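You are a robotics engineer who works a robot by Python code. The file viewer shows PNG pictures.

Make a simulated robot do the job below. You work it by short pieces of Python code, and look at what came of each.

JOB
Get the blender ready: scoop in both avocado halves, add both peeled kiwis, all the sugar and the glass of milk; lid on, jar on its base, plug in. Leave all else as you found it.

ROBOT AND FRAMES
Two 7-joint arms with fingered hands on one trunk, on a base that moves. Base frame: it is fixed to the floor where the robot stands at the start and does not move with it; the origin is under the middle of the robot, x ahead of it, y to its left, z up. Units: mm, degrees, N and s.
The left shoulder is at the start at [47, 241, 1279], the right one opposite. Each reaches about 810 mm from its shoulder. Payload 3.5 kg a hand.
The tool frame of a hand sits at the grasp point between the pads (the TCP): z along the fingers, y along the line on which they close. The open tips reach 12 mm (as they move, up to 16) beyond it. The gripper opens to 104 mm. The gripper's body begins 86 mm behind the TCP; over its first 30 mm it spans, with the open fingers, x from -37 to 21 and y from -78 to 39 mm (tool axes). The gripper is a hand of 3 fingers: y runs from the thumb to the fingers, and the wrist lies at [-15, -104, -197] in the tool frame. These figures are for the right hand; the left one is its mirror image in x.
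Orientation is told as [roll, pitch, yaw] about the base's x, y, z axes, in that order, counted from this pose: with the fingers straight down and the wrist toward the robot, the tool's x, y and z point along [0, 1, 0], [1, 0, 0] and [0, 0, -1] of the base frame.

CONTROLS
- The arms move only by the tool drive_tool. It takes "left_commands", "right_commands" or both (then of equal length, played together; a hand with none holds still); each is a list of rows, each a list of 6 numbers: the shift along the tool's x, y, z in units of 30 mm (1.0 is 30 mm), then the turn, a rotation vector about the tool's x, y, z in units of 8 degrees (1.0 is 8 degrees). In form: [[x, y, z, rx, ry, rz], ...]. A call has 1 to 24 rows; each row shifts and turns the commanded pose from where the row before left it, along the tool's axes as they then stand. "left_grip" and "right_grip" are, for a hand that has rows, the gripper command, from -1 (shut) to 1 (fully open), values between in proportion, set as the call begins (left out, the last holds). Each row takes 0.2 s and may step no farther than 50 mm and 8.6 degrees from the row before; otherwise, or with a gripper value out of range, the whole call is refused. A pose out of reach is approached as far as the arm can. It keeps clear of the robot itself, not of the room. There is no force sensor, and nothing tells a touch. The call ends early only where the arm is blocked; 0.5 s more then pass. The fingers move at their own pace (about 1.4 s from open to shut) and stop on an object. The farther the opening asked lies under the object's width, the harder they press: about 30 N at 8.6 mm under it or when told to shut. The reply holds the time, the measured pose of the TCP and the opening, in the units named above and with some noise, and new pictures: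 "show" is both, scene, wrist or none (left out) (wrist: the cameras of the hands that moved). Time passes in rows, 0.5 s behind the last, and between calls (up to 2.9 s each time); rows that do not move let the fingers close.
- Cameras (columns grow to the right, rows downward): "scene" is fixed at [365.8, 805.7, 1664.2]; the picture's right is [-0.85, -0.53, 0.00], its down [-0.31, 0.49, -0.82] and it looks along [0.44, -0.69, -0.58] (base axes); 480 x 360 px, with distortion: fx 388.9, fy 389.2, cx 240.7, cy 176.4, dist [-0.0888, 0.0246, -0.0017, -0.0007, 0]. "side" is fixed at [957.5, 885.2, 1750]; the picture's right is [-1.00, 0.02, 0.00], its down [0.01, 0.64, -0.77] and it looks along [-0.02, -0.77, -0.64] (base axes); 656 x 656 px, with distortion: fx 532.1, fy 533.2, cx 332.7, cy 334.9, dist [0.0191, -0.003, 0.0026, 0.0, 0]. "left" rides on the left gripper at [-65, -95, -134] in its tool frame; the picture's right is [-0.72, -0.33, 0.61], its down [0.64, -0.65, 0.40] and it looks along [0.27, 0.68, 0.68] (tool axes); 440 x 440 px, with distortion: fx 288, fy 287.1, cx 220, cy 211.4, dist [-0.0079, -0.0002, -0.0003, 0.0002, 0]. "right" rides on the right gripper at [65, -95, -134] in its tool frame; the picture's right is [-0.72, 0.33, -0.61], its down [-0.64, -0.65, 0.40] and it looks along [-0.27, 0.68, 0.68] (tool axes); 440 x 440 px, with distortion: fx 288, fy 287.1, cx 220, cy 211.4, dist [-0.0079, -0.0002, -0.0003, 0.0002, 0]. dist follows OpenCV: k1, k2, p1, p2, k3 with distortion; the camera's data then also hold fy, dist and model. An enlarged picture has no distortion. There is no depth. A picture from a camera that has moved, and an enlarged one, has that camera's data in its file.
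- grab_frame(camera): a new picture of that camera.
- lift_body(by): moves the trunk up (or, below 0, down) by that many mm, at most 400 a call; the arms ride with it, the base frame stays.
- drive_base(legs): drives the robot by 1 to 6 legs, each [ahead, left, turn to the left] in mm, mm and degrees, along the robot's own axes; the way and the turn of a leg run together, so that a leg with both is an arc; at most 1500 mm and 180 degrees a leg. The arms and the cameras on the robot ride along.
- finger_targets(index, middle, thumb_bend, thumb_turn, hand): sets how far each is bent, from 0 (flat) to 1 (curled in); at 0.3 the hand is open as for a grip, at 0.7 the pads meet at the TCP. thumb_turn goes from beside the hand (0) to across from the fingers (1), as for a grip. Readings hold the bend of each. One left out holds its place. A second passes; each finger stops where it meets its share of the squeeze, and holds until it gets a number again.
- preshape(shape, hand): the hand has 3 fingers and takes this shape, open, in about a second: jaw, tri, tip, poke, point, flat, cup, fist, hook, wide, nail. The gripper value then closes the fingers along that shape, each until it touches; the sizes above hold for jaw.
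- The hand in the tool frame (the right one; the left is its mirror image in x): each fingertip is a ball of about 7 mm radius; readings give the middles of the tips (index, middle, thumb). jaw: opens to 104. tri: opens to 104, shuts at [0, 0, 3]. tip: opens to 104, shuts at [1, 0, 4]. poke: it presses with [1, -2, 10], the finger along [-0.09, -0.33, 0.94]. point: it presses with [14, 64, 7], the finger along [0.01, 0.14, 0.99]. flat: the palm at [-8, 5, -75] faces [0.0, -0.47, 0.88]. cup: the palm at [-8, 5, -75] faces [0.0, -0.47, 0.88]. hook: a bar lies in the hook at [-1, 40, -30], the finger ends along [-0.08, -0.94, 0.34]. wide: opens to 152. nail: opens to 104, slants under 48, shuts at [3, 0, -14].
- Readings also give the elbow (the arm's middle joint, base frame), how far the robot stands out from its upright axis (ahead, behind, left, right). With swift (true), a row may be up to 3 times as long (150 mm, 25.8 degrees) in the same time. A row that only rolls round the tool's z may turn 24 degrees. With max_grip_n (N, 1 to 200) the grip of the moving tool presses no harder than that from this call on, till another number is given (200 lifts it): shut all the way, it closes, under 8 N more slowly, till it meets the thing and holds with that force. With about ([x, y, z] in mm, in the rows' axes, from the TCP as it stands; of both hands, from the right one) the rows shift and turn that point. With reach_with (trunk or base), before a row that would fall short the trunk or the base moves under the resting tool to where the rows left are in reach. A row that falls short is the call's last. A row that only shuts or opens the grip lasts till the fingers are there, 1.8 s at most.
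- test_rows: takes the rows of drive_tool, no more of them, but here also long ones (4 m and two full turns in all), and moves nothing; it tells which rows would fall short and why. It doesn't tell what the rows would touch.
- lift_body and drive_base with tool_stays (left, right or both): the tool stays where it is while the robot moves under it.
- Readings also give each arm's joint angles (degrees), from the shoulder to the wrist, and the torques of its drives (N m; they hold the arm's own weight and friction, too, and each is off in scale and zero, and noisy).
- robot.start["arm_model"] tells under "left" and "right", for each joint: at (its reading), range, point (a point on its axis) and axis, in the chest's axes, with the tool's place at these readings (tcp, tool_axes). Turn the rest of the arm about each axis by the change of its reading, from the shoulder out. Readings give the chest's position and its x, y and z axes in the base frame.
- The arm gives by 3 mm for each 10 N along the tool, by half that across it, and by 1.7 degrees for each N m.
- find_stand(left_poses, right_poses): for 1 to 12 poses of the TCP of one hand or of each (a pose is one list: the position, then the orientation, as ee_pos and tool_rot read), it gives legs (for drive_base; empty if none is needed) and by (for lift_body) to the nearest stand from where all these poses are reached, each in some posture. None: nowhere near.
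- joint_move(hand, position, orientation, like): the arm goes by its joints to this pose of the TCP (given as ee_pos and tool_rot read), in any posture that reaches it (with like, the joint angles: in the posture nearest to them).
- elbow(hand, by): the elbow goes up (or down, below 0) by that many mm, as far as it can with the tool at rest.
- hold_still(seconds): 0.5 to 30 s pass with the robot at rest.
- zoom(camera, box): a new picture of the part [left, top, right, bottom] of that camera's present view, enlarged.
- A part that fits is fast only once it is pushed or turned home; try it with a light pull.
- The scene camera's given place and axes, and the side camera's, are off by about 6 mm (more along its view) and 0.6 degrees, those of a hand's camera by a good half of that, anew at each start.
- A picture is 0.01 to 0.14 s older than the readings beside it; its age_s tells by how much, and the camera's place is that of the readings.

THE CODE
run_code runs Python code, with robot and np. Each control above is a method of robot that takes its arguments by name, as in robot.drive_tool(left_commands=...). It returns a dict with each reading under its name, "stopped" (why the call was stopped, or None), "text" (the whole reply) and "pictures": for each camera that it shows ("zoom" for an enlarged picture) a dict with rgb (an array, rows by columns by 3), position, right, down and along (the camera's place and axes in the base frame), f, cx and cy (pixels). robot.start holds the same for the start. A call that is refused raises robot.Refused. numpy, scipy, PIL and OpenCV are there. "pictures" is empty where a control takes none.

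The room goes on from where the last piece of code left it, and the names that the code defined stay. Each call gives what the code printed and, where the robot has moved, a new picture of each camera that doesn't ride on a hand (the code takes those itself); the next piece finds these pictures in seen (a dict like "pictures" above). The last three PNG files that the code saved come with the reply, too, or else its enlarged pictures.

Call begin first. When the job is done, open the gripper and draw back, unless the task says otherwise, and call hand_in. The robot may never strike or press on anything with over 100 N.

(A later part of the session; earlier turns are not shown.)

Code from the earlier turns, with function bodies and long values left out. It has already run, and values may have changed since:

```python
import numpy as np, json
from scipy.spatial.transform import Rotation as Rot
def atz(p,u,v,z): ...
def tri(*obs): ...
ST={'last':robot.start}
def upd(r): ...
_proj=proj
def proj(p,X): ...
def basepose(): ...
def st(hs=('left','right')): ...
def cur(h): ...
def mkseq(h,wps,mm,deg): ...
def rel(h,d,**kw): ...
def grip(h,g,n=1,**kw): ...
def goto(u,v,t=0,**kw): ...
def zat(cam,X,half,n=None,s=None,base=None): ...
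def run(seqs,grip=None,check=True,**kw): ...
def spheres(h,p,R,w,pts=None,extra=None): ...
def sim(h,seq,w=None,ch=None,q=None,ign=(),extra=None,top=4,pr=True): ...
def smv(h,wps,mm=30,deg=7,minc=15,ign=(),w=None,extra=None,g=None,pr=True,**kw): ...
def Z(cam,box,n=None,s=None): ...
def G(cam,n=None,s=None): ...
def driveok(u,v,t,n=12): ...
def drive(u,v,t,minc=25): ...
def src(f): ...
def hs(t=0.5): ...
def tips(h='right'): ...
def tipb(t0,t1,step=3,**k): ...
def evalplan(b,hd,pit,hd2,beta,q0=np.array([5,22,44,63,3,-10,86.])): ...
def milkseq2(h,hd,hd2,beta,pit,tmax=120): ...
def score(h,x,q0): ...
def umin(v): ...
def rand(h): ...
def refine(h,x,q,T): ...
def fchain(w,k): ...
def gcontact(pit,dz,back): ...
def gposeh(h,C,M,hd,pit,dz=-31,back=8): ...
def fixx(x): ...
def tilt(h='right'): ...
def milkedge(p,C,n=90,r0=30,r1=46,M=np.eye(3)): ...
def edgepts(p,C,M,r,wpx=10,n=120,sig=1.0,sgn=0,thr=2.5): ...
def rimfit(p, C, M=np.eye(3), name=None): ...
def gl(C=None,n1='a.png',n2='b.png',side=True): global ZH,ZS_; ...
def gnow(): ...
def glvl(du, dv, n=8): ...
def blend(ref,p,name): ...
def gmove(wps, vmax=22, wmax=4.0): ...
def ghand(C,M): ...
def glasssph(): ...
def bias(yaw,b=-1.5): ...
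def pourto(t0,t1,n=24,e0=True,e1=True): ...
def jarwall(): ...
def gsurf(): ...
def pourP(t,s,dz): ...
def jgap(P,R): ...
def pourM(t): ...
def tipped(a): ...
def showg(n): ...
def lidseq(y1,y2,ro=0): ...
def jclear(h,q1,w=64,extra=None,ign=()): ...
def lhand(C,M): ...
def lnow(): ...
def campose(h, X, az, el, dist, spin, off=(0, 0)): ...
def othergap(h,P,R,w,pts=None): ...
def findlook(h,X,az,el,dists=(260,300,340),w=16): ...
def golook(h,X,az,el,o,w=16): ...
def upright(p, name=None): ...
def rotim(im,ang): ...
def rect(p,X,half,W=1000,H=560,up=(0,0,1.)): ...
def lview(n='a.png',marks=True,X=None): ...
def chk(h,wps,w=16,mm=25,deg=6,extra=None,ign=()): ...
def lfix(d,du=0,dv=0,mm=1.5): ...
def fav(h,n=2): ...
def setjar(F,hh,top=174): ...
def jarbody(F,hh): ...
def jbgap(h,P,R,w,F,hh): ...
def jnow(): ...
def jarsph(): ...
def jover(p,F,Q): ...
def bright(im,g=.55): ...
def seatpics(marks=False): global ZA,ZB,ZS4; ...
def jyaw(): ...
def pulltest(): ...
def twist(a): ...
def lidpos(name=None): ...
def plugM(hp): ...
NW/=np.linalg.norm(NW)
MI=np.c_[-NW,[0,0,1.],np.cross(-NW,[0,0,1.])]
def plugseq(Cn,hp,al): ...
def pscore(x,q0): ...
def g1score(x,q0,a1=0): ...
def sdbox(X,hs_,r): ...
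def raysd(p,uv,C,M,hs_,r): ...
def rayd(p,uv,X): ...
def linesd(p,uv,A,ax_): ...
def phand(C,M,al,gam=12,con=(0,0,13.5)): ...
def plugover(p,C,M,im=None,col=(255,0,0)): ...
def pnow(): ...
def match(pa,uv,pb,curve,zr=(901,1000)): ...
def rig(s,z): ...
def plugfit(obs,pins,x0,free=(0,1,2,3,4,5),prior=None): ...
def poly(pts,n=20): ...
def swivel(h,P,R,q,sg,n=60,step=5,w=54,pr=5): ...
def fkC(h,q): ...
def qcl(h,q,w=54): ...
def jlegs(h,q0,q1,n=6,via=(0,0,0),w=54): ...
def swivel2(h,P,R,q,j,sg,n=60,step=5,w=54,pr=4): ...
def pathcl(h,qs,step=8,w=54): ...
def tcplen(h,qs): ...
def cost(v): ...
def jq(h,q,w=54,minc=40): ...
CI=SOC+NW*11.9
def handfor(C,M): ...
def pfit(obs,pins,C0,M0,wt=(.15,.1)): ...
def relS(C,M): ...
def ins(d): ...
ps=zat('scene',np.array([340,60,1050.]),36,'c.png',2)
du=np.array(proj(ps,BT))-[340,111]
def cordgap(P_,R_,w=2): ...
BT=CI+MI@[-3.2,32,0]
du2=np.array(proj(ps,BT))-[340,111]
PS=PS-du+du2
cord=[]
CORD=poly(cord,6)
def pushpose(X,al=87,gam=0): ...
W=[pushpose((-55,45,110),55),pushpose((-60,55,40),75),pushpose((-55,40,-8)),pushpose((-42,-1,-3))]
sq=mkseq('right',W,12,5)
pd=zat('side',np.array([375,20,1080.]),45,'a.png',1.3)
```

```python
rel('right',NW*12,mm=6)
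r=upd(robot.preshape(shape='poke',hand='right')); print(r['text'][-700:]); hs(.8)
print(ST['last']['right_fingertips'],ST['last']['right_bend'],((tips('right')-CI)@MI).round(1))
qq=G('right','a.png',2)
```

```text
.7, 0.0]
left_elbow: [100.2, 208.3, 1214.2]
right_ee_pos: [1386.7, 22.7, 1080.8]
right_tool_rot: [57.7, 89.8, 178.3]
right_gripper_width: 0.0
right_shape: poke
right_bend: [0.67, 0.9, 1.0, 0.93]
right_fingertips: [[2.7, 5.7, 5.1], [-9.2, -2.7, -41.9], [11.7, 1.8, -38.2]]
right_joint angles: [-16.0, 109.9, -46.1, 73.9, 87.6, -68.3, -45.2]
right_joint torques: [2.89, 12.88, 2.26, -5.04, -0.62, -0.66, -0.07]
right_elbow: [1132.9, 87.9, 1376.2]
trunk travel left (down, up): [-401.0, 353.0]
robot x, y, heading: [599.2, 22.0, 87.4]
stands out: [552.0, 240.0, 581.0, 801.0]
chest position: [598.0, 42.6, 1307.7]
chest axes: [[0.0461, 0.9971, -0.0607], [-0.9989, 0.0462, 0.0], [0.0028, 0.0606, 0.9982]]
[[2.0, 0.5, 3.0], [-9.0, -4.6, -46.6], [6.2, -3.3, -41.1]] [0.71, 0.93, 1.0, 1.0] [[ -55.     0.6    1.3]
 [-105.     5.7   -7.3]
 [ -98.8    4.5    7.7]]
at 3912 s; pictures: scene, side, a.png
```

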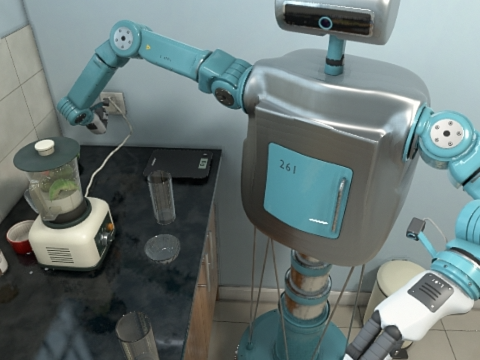

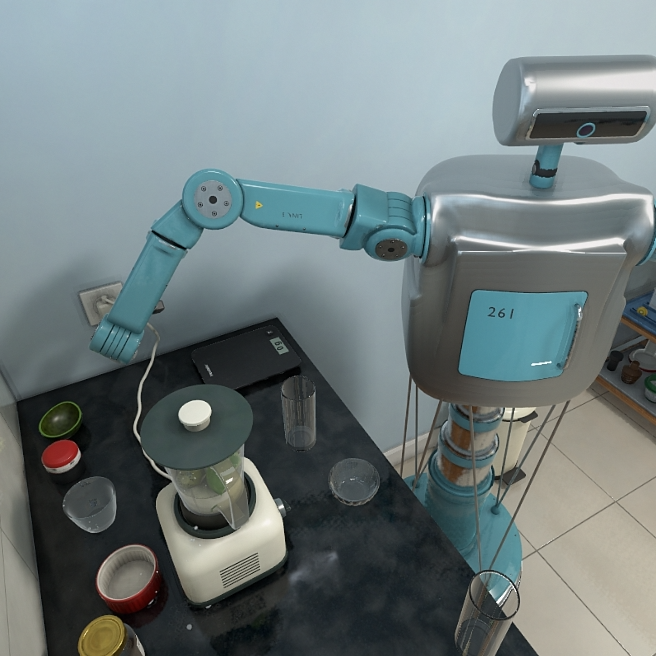

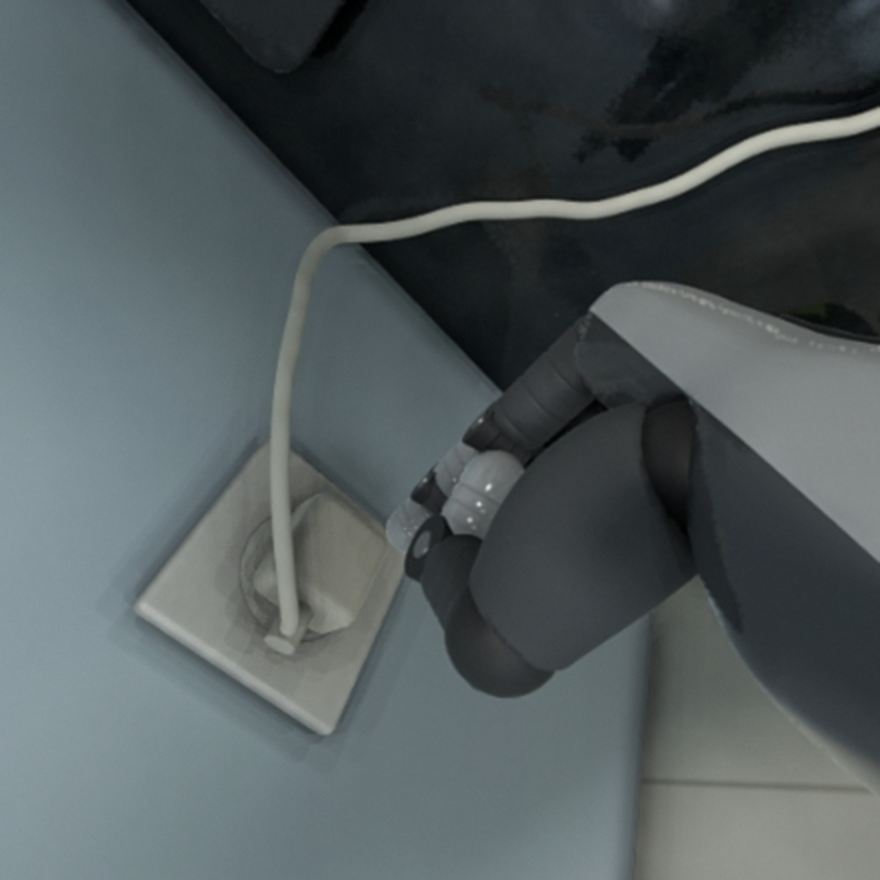

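```python
Rc_=cur('right')[1]; fd=Rc_@np.array([-.09,-.33,.94]); fd/=np.linalg.norm(fd); ax=np.cross(fd,MI[:,0]); an=np.arcsin(np.linalg.norm(ax))
RPK=Rot.from_rotvec(ax/np.linalg.norm(ax)*an*.85).as_matrix()@Rc_; print(np.degrees(an))
PKO=np.array([0,0,0.])
def poke(p): return CI+MI@(np.array([p,0,0.])+PKO)-RPK@[2,.5,3],RPK
print(chk('right',[poke(-50),poke(-10)],w=2))
smv('right',[poke(-50),poke(-30)],mm=8,deg=4,minc=15); hs(.8); st(['right']); print(((tips('right')-CI)@MI).round(1)[0])
fP=fav('right',3)
qq=zat('right',CI+NW*12,70,'a.png',2); ps=zat('scene',CI+NW*15,20,'b.png',2)
```

```text
20.977441279438644
(0, 36, 371, (13, 'side'), [0, 110, -64, 61, 111, -61, -67])
right ikerr 0.1 q [ -1.2 110.3 -60.4  63.3 108.5 -62.7 -63.5] elb [ 183.4  212.4 1386.4] [('side', (33, 7, 32)), ('shell2', (129, 0, 12)), ('counter', (134, 0, 13)), ('scale', (146, 0, 0))]
t 3918.2 base [-290.4  457.5   56.1] chest [-280.7  475.7 1307.7] trunk [-401.0, 353.0]
right [ 383.5   24.9 1082. ] rpy [ 0.9 73.7 83.6] w 0.0 poke q [ -0.4 110.2 -60.6  63.4 107.9 -62.9 -63.6] elb [ 183.6  212.4 1386.6]
[-31.2   0.1  -0.6]
at 3920 s; pictures: scene, side, a.png, b.png
```

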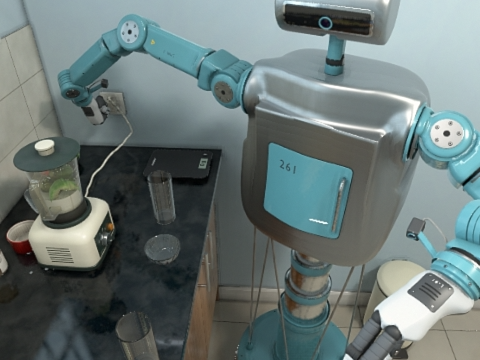

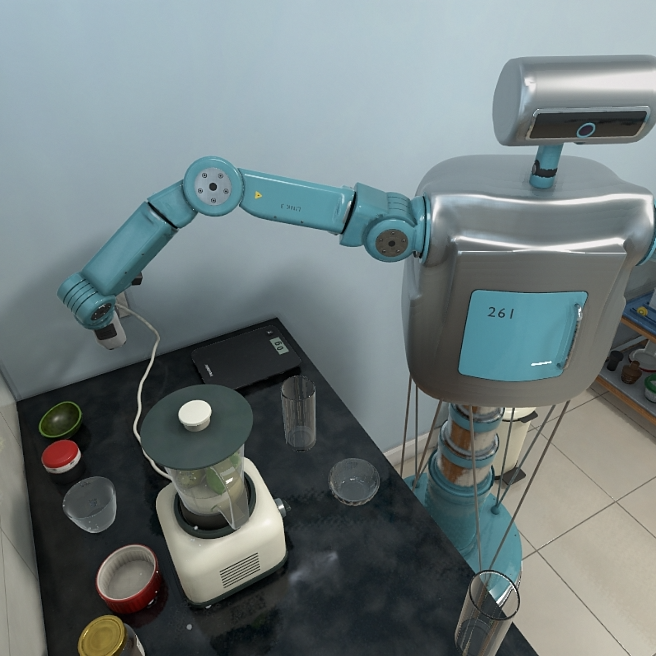

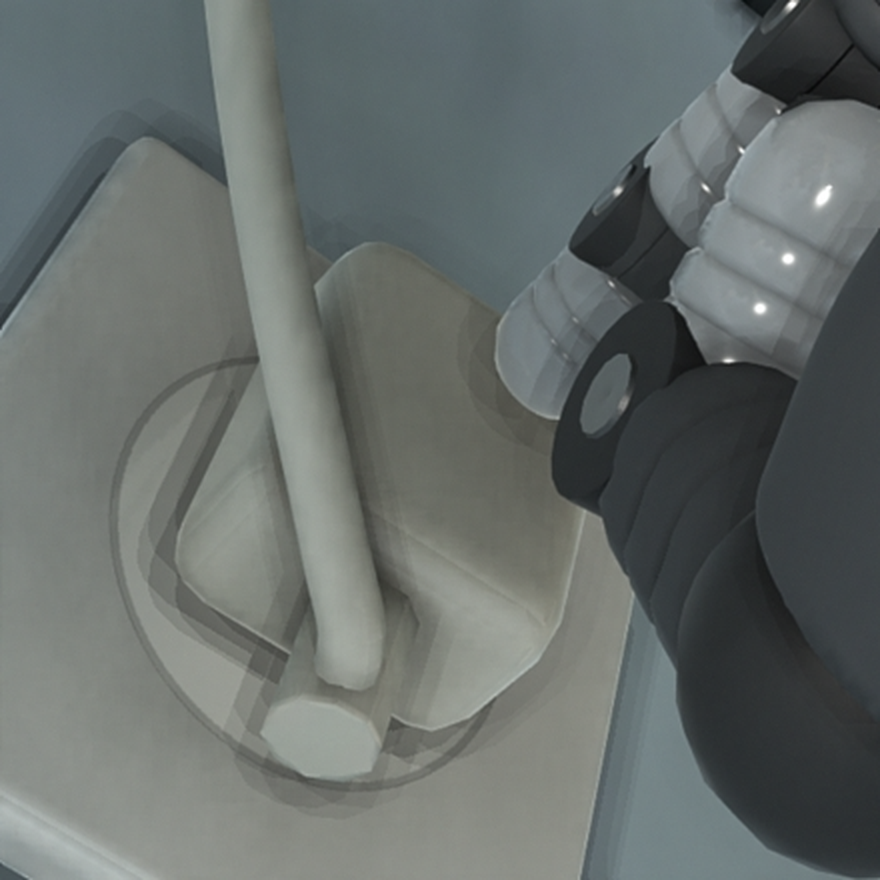

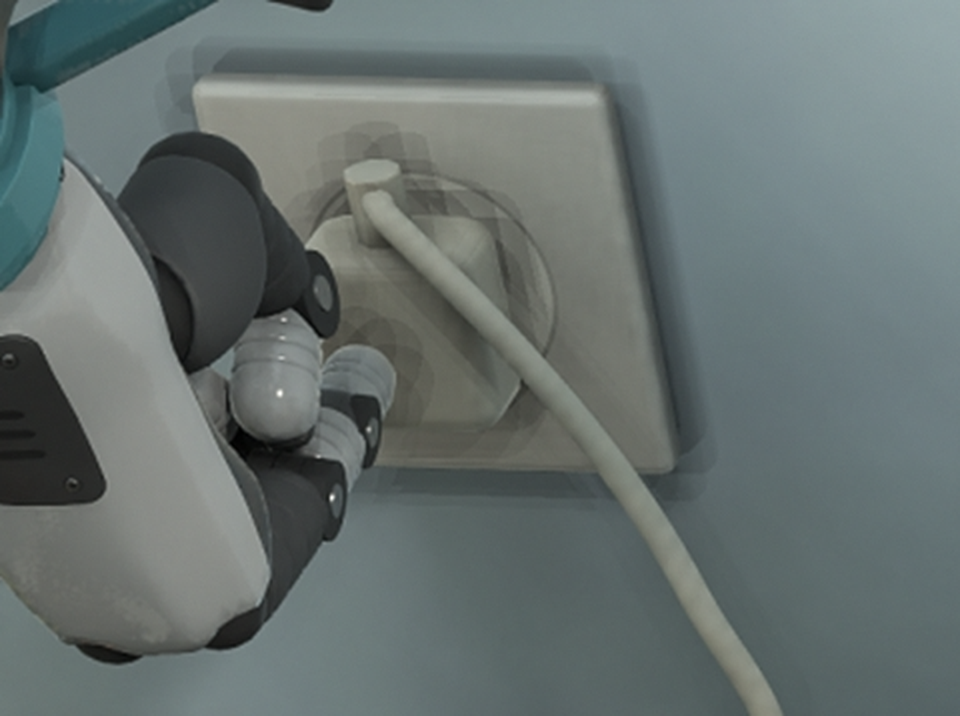

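```python
SBX=(lambda u,v:[u-20,v-20,u+20,v+20])(*_proj(G('scene',s=1),CI+NW*15))
ims=[Z('scene',SBX,None,1)['rgb']]
for p_ in (-26,-23,-20,-17,-14,-11,-8,-5):
    run({'right':[poke(p_)]*2},check=False); f=fav('right',1)-fP; print(p_,((tips('right')-CI)@MI).round(1)[0],(f@MI).round(1),ST['last']['right_fingertips'][0])
    if abs(f@MI[:,0])>27: break
qq=zat('right',CI+NW*12,70,'a.png',2); ps=Z('scene',SBX,'b.png',2)
```

```text
-26 [-27.   -0.4   0.6] [0.2 0.2 0.2] [2.0, 0.5, 3.0]
-23 [-23.9  -0.2   0.2] [ 0.5 -0.7  0. ] [2.0, 0.5, 3.0]
-20 [-22.   -1.2  -0.5] [ 2.5 -0.4 -0. ] [1.5, 2.1, 3.5]
  dev right [ 0.6  5.1 -1.2] 0.4
-17 [-22.1   1.    1.1] [6.9 3.3 1.4] [3.6, -2.6, 2.0]
  dev right [ 0.   6.7 -2.1] 0.4
-14 [-22.2   9.2   3. ] [ 9.2  0.8 -3.2] [3.3, -8.9, -0.6]
  dev right [-0.6 10.8 -0.4] 0.5
-11 [-20.9   9.8   3.1] [16.2 -0.9 -3.5] [3.7, -8.2, 0.8]
  dev right [-0.6 12.4  0.7] 0.6
-8 [-21.8   9.4   2.8] [20.7 -0.8 -3.7] [3.5, -8.2, -0.8]
  dev right [-0.4 10.8 -0.6] 0.5
-5 [-17.1   9.9   2. ] [17.8 -2.7 -2.2] [3.1, -7.7, -0.1]
at 3935 s; pictures: scene, side, a.png, b.png
```

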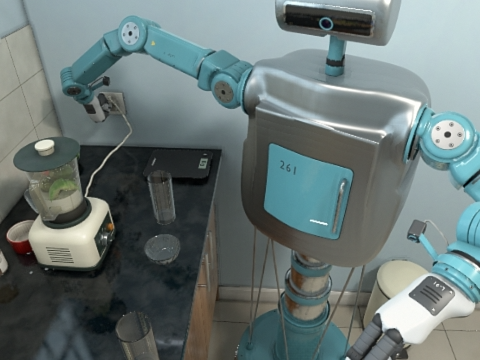

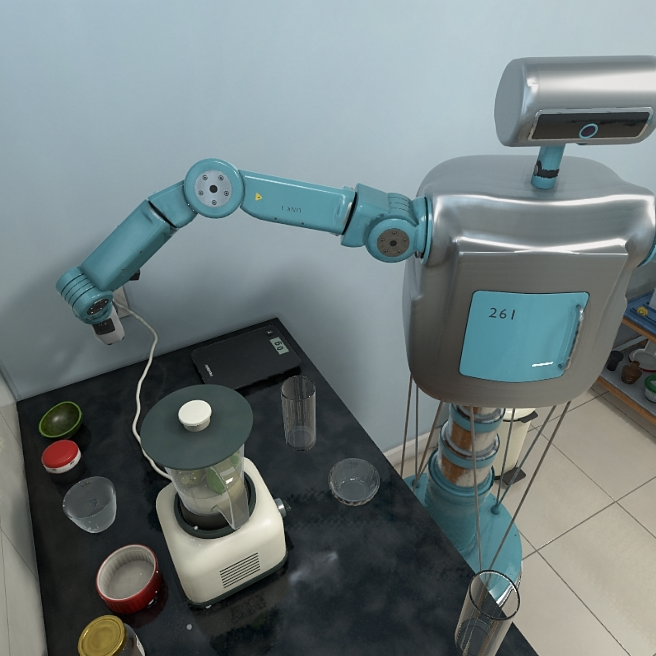

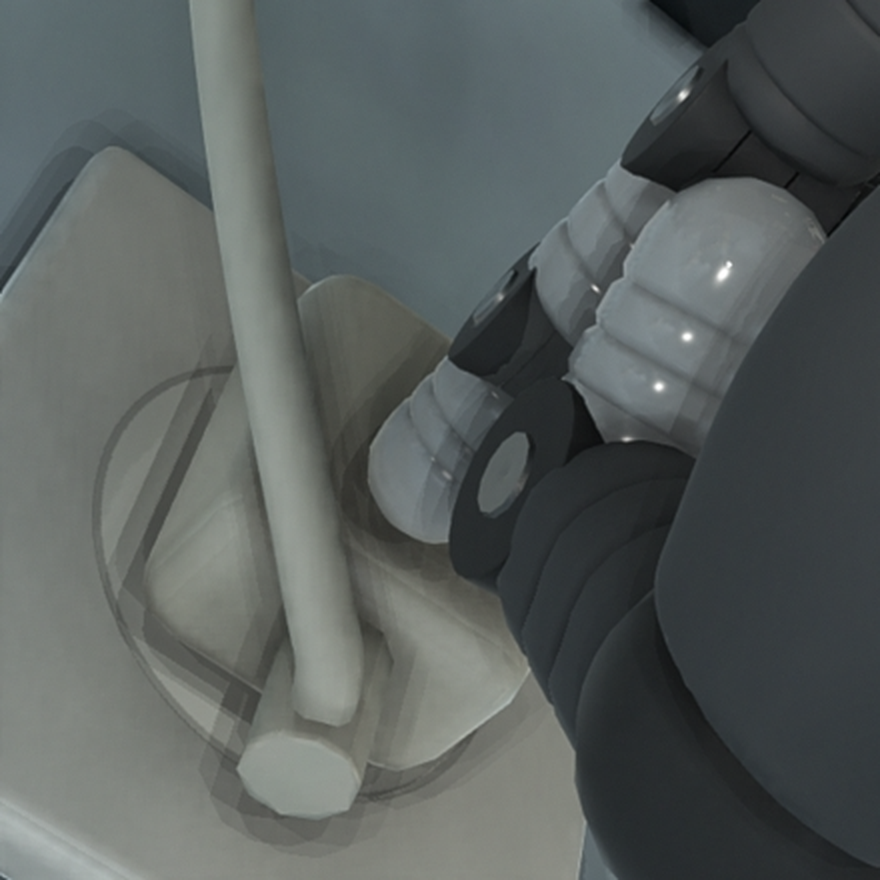

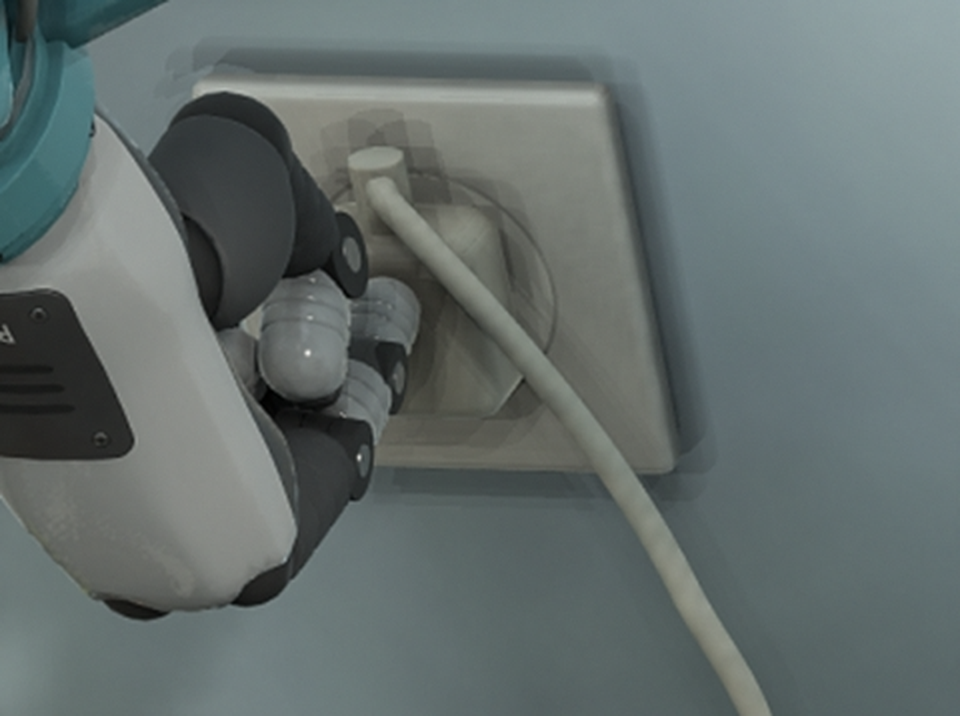

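```python
ia=Z('scene',SBX,None,2)['rgb']
for p_ in (-2.5,0):
    run({'right':[poke(p_)]*2},check=False); f=fav('right',1)-fP; print(p_,((tips('right')-CI)@MI).round(1)[0],(f@MI).round(1))
    if abs(f@MI[:,0])>27: break
ps=Z('scene',SBX,'a.png',2)
run({'right':[poke(p_) for p_ in (-6,-12,-18,-25,-35,-48,-60)]},check=False); hs(.8)
ps=Z('scene',SBX,'b.png',2); qq=zat('right',CI,55,'c.png',2)
```

```text
dev right [ 1.  13.1 -1.4] 0.6
-2.5 [-18.4   8.4   1.7] [20.7  1.5 -0.8]
  dev right [ 1.3 15.5 -1.8] 0.9
0 [-18.3   8.    2.1] [26.1  1.8 -1.8]
at 3944 s; pictures: scene, side, a.png, b.png, c.png
```

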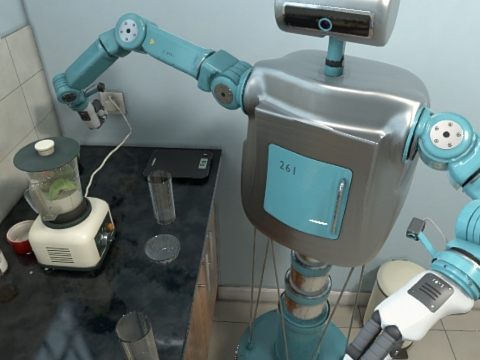

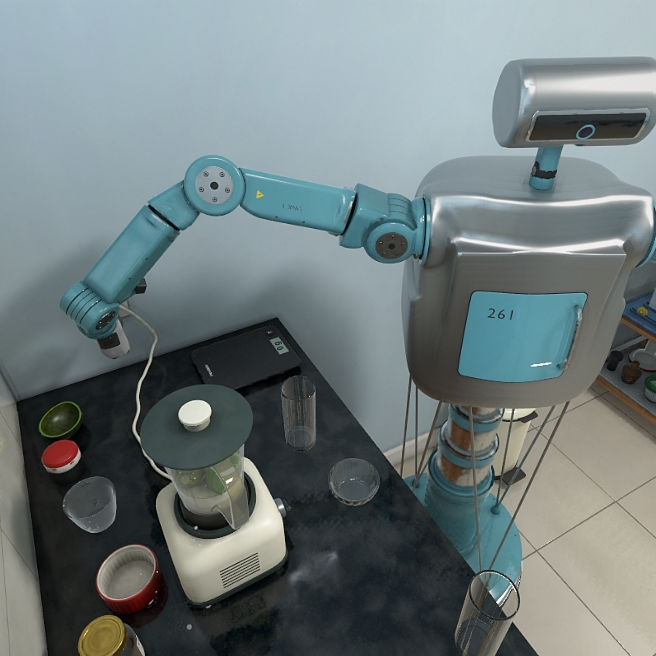

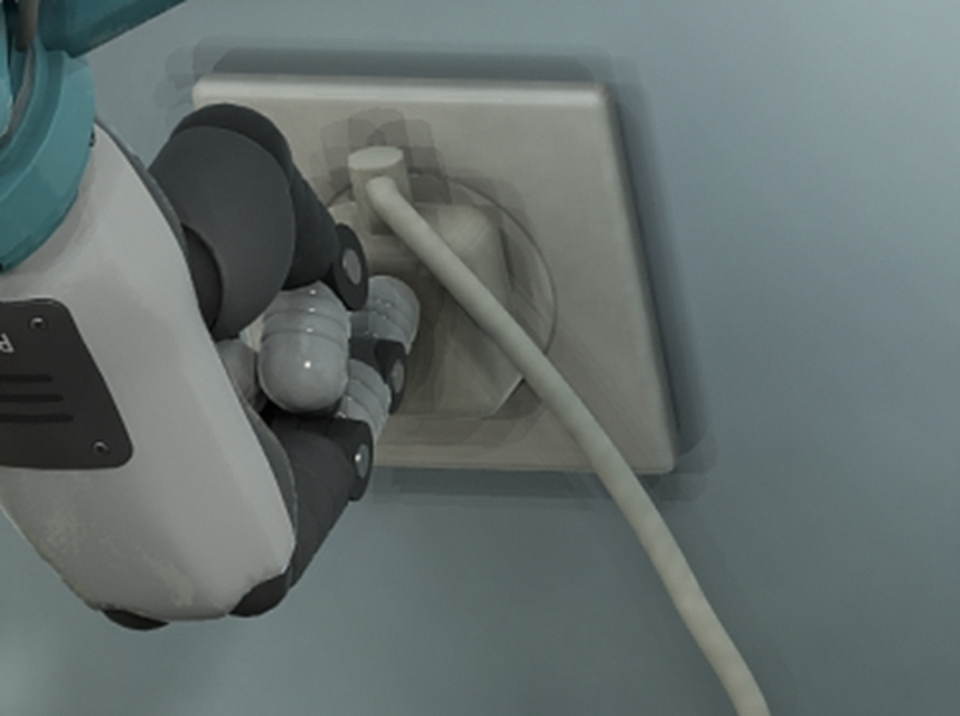

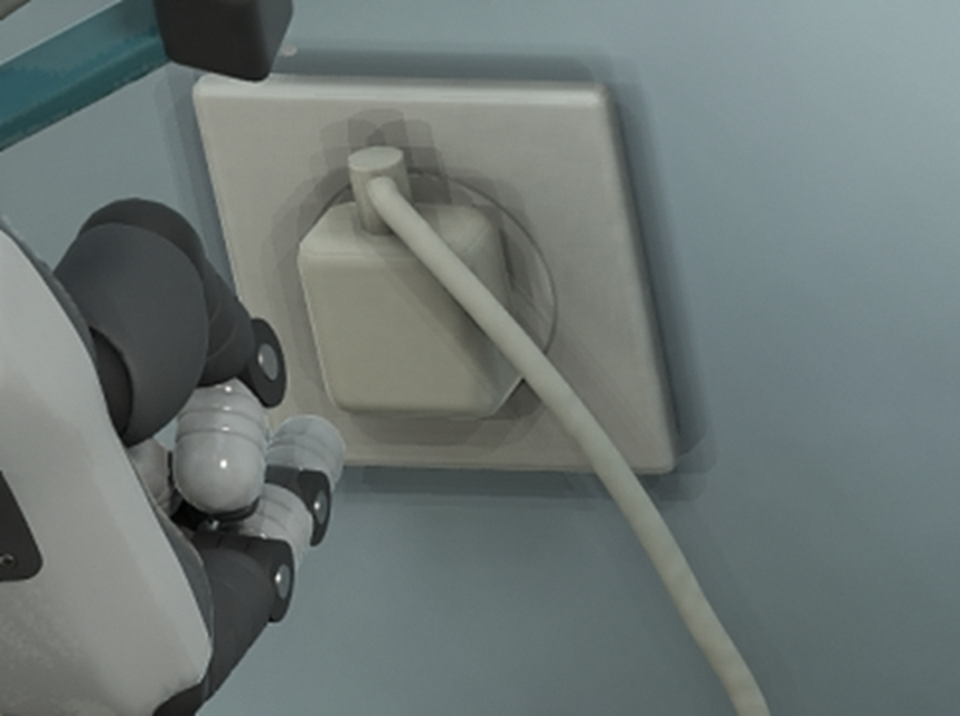

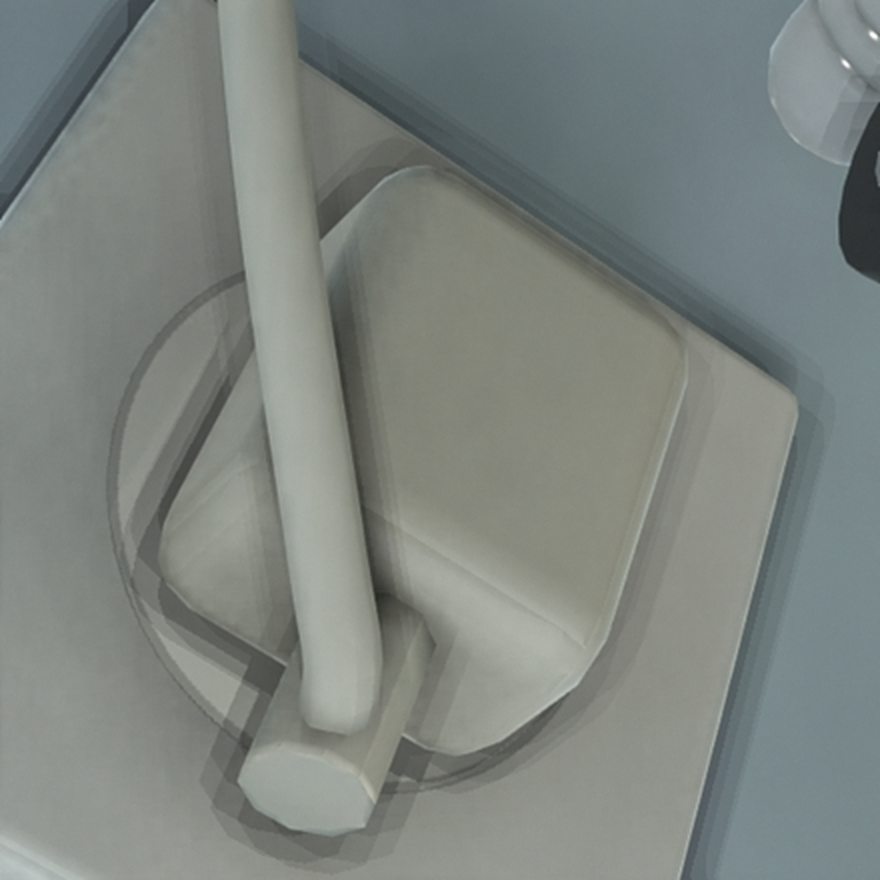

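```python
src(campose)
def seeat(P_,R_,X):
    o=P_+R_@[65,-95,-134]; d=R_.T@(X-o); a=d@[-.27,.68,.68]; return np.round([220+288*(d@[-.72,.33,-.61])/a,211+288*(d@[-.64,-.65,.4])/a]),((o-CI)@MI).round()
for al in (30,38,45):
  for X in [(-45,0,110),(-45,30,110),(-45,-20,130),(-45,-50,140)]:
    pp=pushpose(X,al); print(al,X,seeat(*pp,CI+MI@[12,0,10]),cordgap(*pp),chk('right',[pushpose((-60,45,-5)),pushpose((-60,55,40),75),pushpose((-55,45,110),55),pp],w=2)[:4])
```

```text
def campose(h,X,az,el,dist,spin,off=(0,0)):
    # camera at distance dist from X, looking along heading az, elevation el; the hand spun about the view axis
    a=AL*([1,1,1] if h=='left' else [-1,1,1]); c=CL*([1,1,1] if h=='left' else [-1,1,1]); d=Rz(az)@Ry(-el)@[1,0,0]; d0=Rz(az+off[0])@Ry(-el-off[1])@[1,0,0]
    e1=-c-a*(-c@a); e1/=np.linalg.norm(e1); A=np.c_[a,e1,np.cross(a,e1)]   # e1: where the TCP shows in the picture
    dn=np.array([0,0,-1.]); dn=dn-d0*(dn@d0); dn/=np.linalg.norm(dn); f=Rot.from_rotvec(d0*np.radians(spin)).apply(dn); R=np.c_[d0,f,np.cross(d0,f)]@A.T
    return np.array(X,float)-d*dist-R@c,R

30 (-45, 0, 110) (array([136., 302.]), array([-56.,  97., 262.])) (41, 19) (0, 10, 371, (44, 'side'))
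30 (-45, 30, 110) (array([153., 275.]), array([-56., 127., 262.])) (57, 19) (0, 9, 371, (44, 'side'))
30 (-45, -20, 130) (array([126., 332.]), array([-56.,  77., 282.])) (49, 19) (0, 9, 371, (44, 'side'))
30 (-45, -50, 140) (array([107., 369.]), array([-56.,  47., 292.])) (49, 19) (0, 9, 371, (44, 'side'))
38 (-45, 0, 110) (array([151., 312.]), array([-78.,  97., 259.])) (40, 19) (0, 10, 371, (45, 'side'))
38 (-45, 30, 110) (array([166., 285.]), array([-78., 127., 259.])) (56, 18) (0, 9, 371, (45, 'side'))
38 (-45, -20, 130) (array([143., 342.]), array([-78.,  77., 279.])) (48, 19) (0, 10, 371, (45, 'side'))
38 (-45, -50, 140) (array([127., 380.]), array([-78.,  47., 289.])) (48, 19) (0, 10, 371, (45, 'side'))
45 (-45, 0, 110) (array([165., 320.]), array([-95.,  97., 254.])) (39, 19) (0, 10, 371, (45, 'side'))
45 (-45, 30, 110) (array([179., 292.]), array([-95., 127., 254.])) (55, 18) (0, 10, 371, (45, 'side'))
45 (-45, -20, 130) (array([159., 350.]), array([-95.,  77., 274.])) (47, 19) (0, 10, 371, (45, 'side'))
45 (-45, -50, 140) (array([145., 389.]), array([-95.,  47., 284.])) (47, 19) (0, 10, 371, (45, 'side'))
at 3944 s; pictures: none, as the robot has not moved
```

```python
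smv('right',[pushpose((-62,45,-5)),pushpose((-62,55,40),75),pushpose((-55,45,105),55),pushpose((-48,15,105),32)],mm=12,deg=5,minc=25,w=2); hs(.8); st(['right'])
qq=zat('right',CI,36,'a.png',2); pd=zat('side',np.array([377,-5,1080.]),30,'b.png',1.3)
```

```text
right ikerr 0.0 q [  12.7  131.8 -104.3  133.2   -8.8  -55.2    1.6] elb [ 112.6  193.5 1480.5] [('side', (48, 18, 9)), ('scale', (120, 18, 13)), ('lid', (133, 5, 38)), ('spout', (135, 5, 38))]
t 3952.5 base [-290.4  457.5   56.1] chest [-281.   476.3 1307.4] trunk [-401.0, 353.0]
right [ 272.6   48.2 1094.1] rpy [-40.6  89.8 103.7] w 0.0 poke q [  11.8  131.  -103.9  133.    -9.   -55.7    2.4] elb [ 114.6  194.3 1478.9]
at 3953 s; pictures: scene, side, a.png, b.png
```

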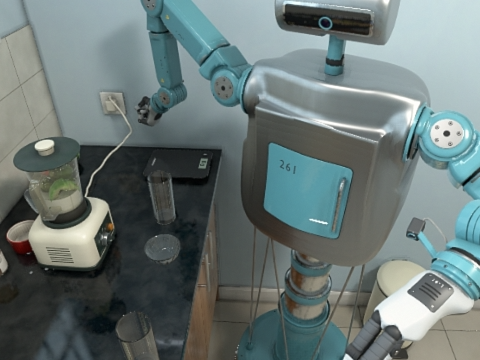

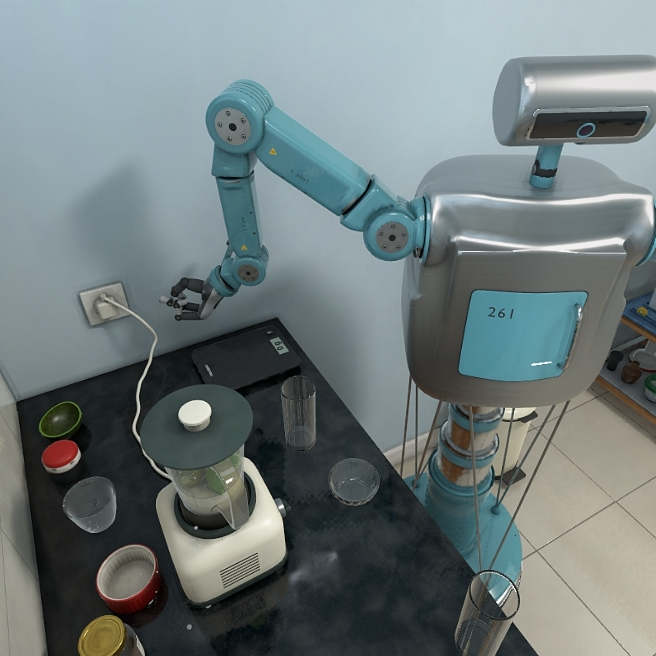

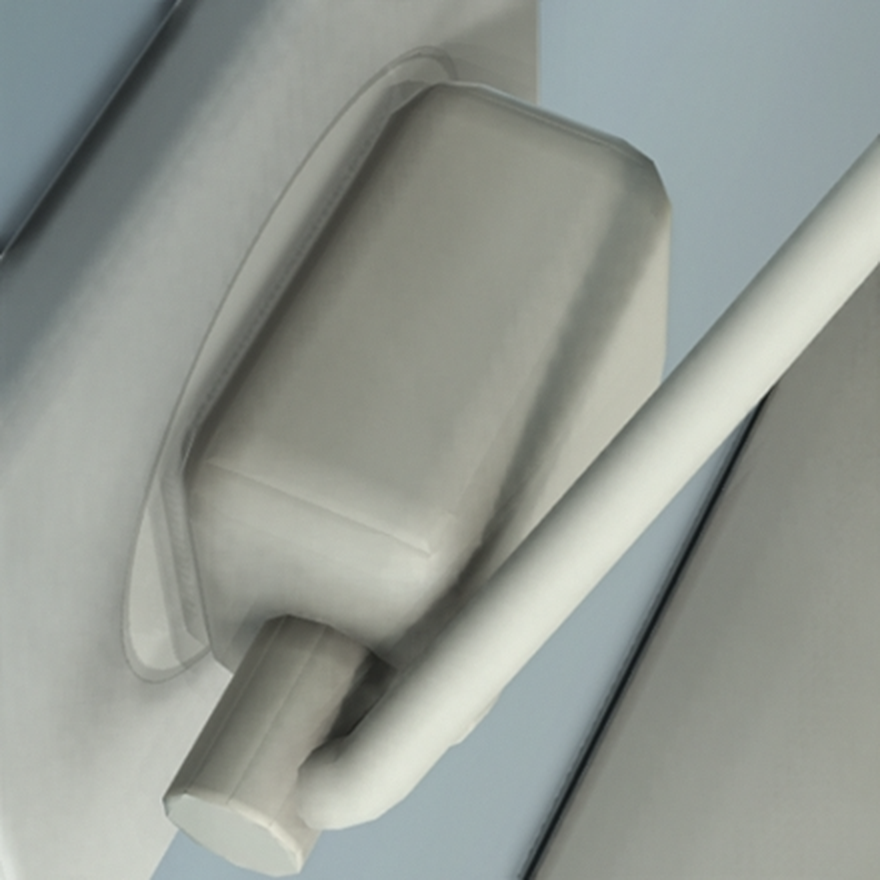

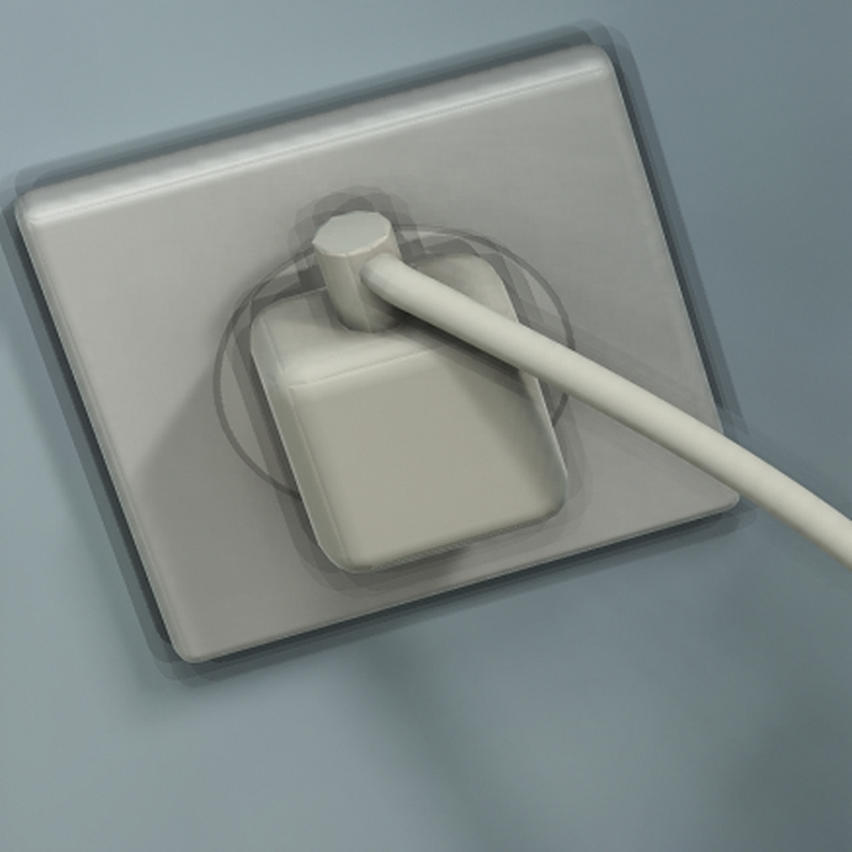

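```python
P_,R_=cur('right')
for T_ in [(300,150,1200),(330,160,1180),(280,160,1170)]:
    print(T_,chk('right',[(np.array(T_,float),R_)],w=104))
pp=pushpose((-160,100,70),55); print(pp[0],chk('right',[pp],w=104),cordgap(*pp,104))
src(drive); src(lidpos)
```

```text
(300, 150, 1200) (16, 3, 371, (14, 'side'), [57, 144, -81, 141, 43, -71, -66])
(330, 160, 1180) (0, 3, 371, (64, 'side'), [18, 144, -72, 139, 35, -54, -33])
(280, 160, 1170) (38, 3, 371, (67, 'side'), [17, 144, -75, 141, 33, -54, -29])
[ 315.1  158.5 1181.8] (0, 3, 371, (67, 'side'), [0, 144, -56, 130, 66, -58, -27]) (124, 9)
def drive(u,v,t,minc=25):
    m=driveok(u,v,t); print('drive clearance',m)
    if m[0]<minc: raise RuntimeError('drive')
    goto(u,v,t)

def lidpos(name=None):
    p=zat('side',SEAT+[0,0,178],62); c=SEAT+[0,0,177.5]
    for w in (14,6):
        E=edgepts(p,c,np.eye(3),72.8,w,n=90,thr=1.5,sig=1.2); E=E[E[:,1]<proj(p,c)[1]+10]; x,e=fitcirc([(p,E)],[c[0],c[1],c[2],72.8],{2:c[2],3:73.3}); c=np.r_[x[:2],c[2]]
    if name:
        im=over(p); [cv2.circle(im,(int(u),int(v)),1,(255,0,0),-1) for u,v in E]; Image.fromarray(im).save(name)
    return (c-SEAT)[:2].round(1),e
at 3953 s; pictures: none, as the robot has not moved
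```

```python
pp=pushpose((-130,35,120),50); print(pp[0],chk('right',[pp],w=104),cordgap(*pp,104)); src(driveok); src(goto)
pp=pushpose((-125,20,95),60); print(pp[0],chk('right',[pp],w=104),cordgap(*pp,104))
```

```text
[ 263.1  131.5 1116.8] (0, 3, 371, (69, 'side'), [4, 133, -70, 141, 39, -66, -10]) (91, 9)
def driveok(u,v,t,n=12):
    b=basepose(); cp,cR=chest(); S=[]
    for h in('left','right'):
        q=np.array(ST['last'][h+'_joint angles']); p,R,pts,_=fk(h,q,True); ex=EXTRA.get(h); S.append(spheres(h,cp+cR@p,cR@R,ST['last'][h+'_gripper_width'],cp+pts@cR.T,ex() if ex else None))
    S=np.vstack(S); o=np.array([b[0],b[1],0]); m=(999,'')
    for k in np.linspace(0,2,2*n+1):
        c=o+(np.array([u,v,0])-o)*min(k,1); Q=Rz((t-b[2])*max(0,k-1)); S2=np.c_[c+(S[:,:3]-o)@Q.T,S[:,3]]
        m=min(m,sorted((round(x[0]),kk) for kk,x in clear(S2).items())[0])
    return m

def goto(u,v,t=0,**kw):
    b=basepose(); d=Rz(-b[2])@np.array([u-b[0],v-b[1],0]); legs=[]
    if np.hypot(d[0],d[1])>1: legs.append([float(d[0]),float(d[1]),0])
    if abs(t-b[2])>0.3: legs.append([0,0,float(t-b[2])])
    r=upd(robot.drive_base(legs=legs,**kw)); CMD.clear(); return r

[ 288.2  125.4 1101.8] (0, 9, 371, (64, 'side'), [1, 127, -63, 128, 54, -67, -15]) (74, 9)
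at 3953 s; pictures: none, as the robot has not moved
```

```python
smv('right',[pushpose((-125,15,90),63)],mm=12,deg=5,minc=25,w=2)
r=upd(robot.preshape(shape='jaw',hand='right')); grip('right',1,1,max_grip_n=200); hs(.5); st()
b=basepose(); print(b,driveok(b[0]-200,b[1]+40,b[2]))
s=G('scene','a.png',2)
```

```text
right ikerr 0.0 q [  0.8 125.3 -60.8 124.8  58.2 -68.1 -17.2] elb [ 157.6  230.5 1459.4] [('side', (59, 0, 9)), ('lid', (115, 6, 38)), ('glassB', (120, 6, 38)), ('scale', (120, 0, 13))]
t 3959.6 base [-290.4  457.5   56.1] chest [-281.   476.3 1307.4] trunk [-401.0, 353.0]
left [-232.7 1017.7 1225.2] rpy [ -0.1 -25.2  36.1] w 58.9 jaw q [ 45.3  62.6 -20.5 126.3  57.9 -65.6  28.2] elb [-621.6  873.9 1213.1]
right [ 293.7  126.3 1095.9] rpy [ 19.   89.7 132.7] w 96.8 jaw q [  1.2 125.2 -61.1 124.9  57.9 -68.1 -17.3] elb [ 156.5  227.4 1456.7]
[-290.4  457.5   56.1] (89, 'glassB')
at 3960 s; pictures: scene, side, a.png
```

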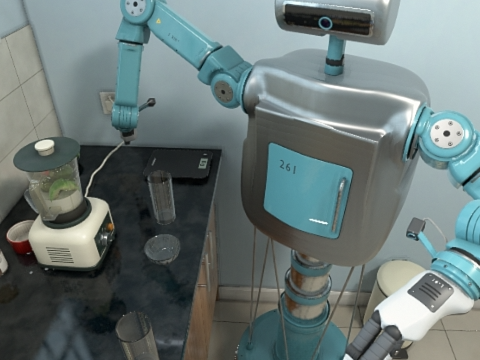

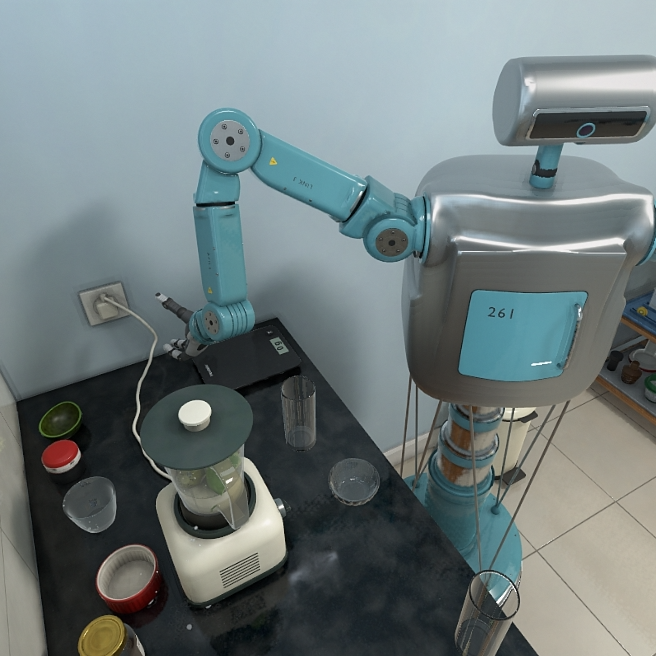

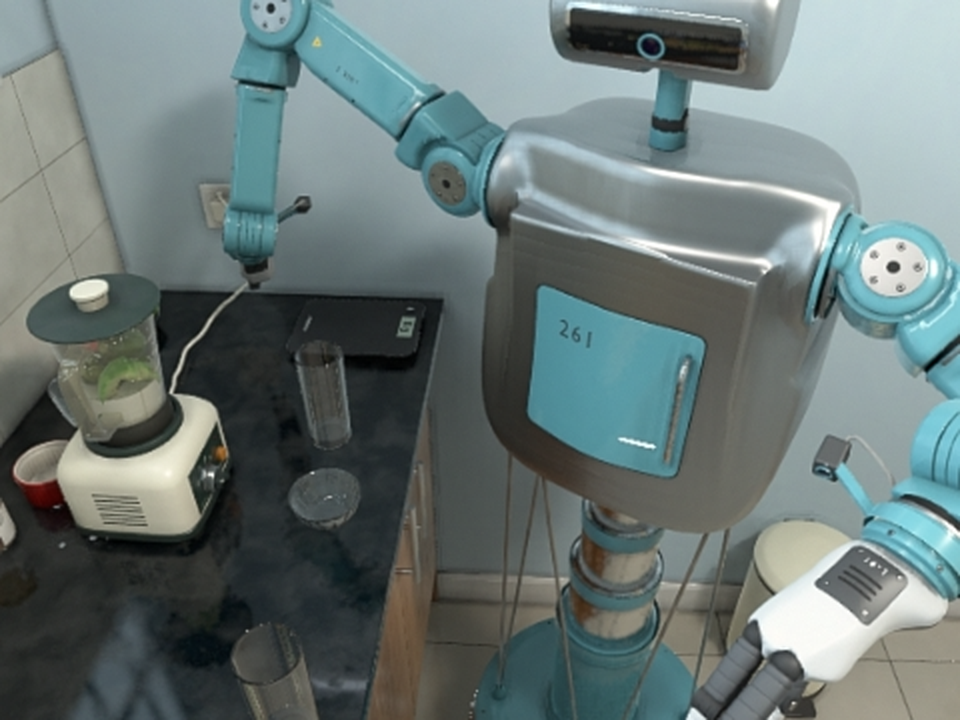

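```python
for z in (250,350,450): print(z,atz(s,803,555,z).round(),atz(s,755,560,z).round())
print(atz(s,800,705,20).round())
print(ST['last']['stands out'])
print('lid offset',lidpos('a.png'))
zat('scene',np.array([270,505,960.]),28,'b.png',2)
p=G('side','c.png',1.5)
```

```text
250 [-818.   50.  250.] [-699.   64.  250.]
350 [-766.  135.  350.] [-656.  148.  350.]
450 [-714.  220.  450.] [-612.  232.  450.]
[-794.  297.   20.]
[552.0, 240.0, 581.0, 692.0]
lid offset (array([-0.1, -0.2]), np.float64(0.23))
at 3963 s; pictures: a.png, b.png, c.png
```

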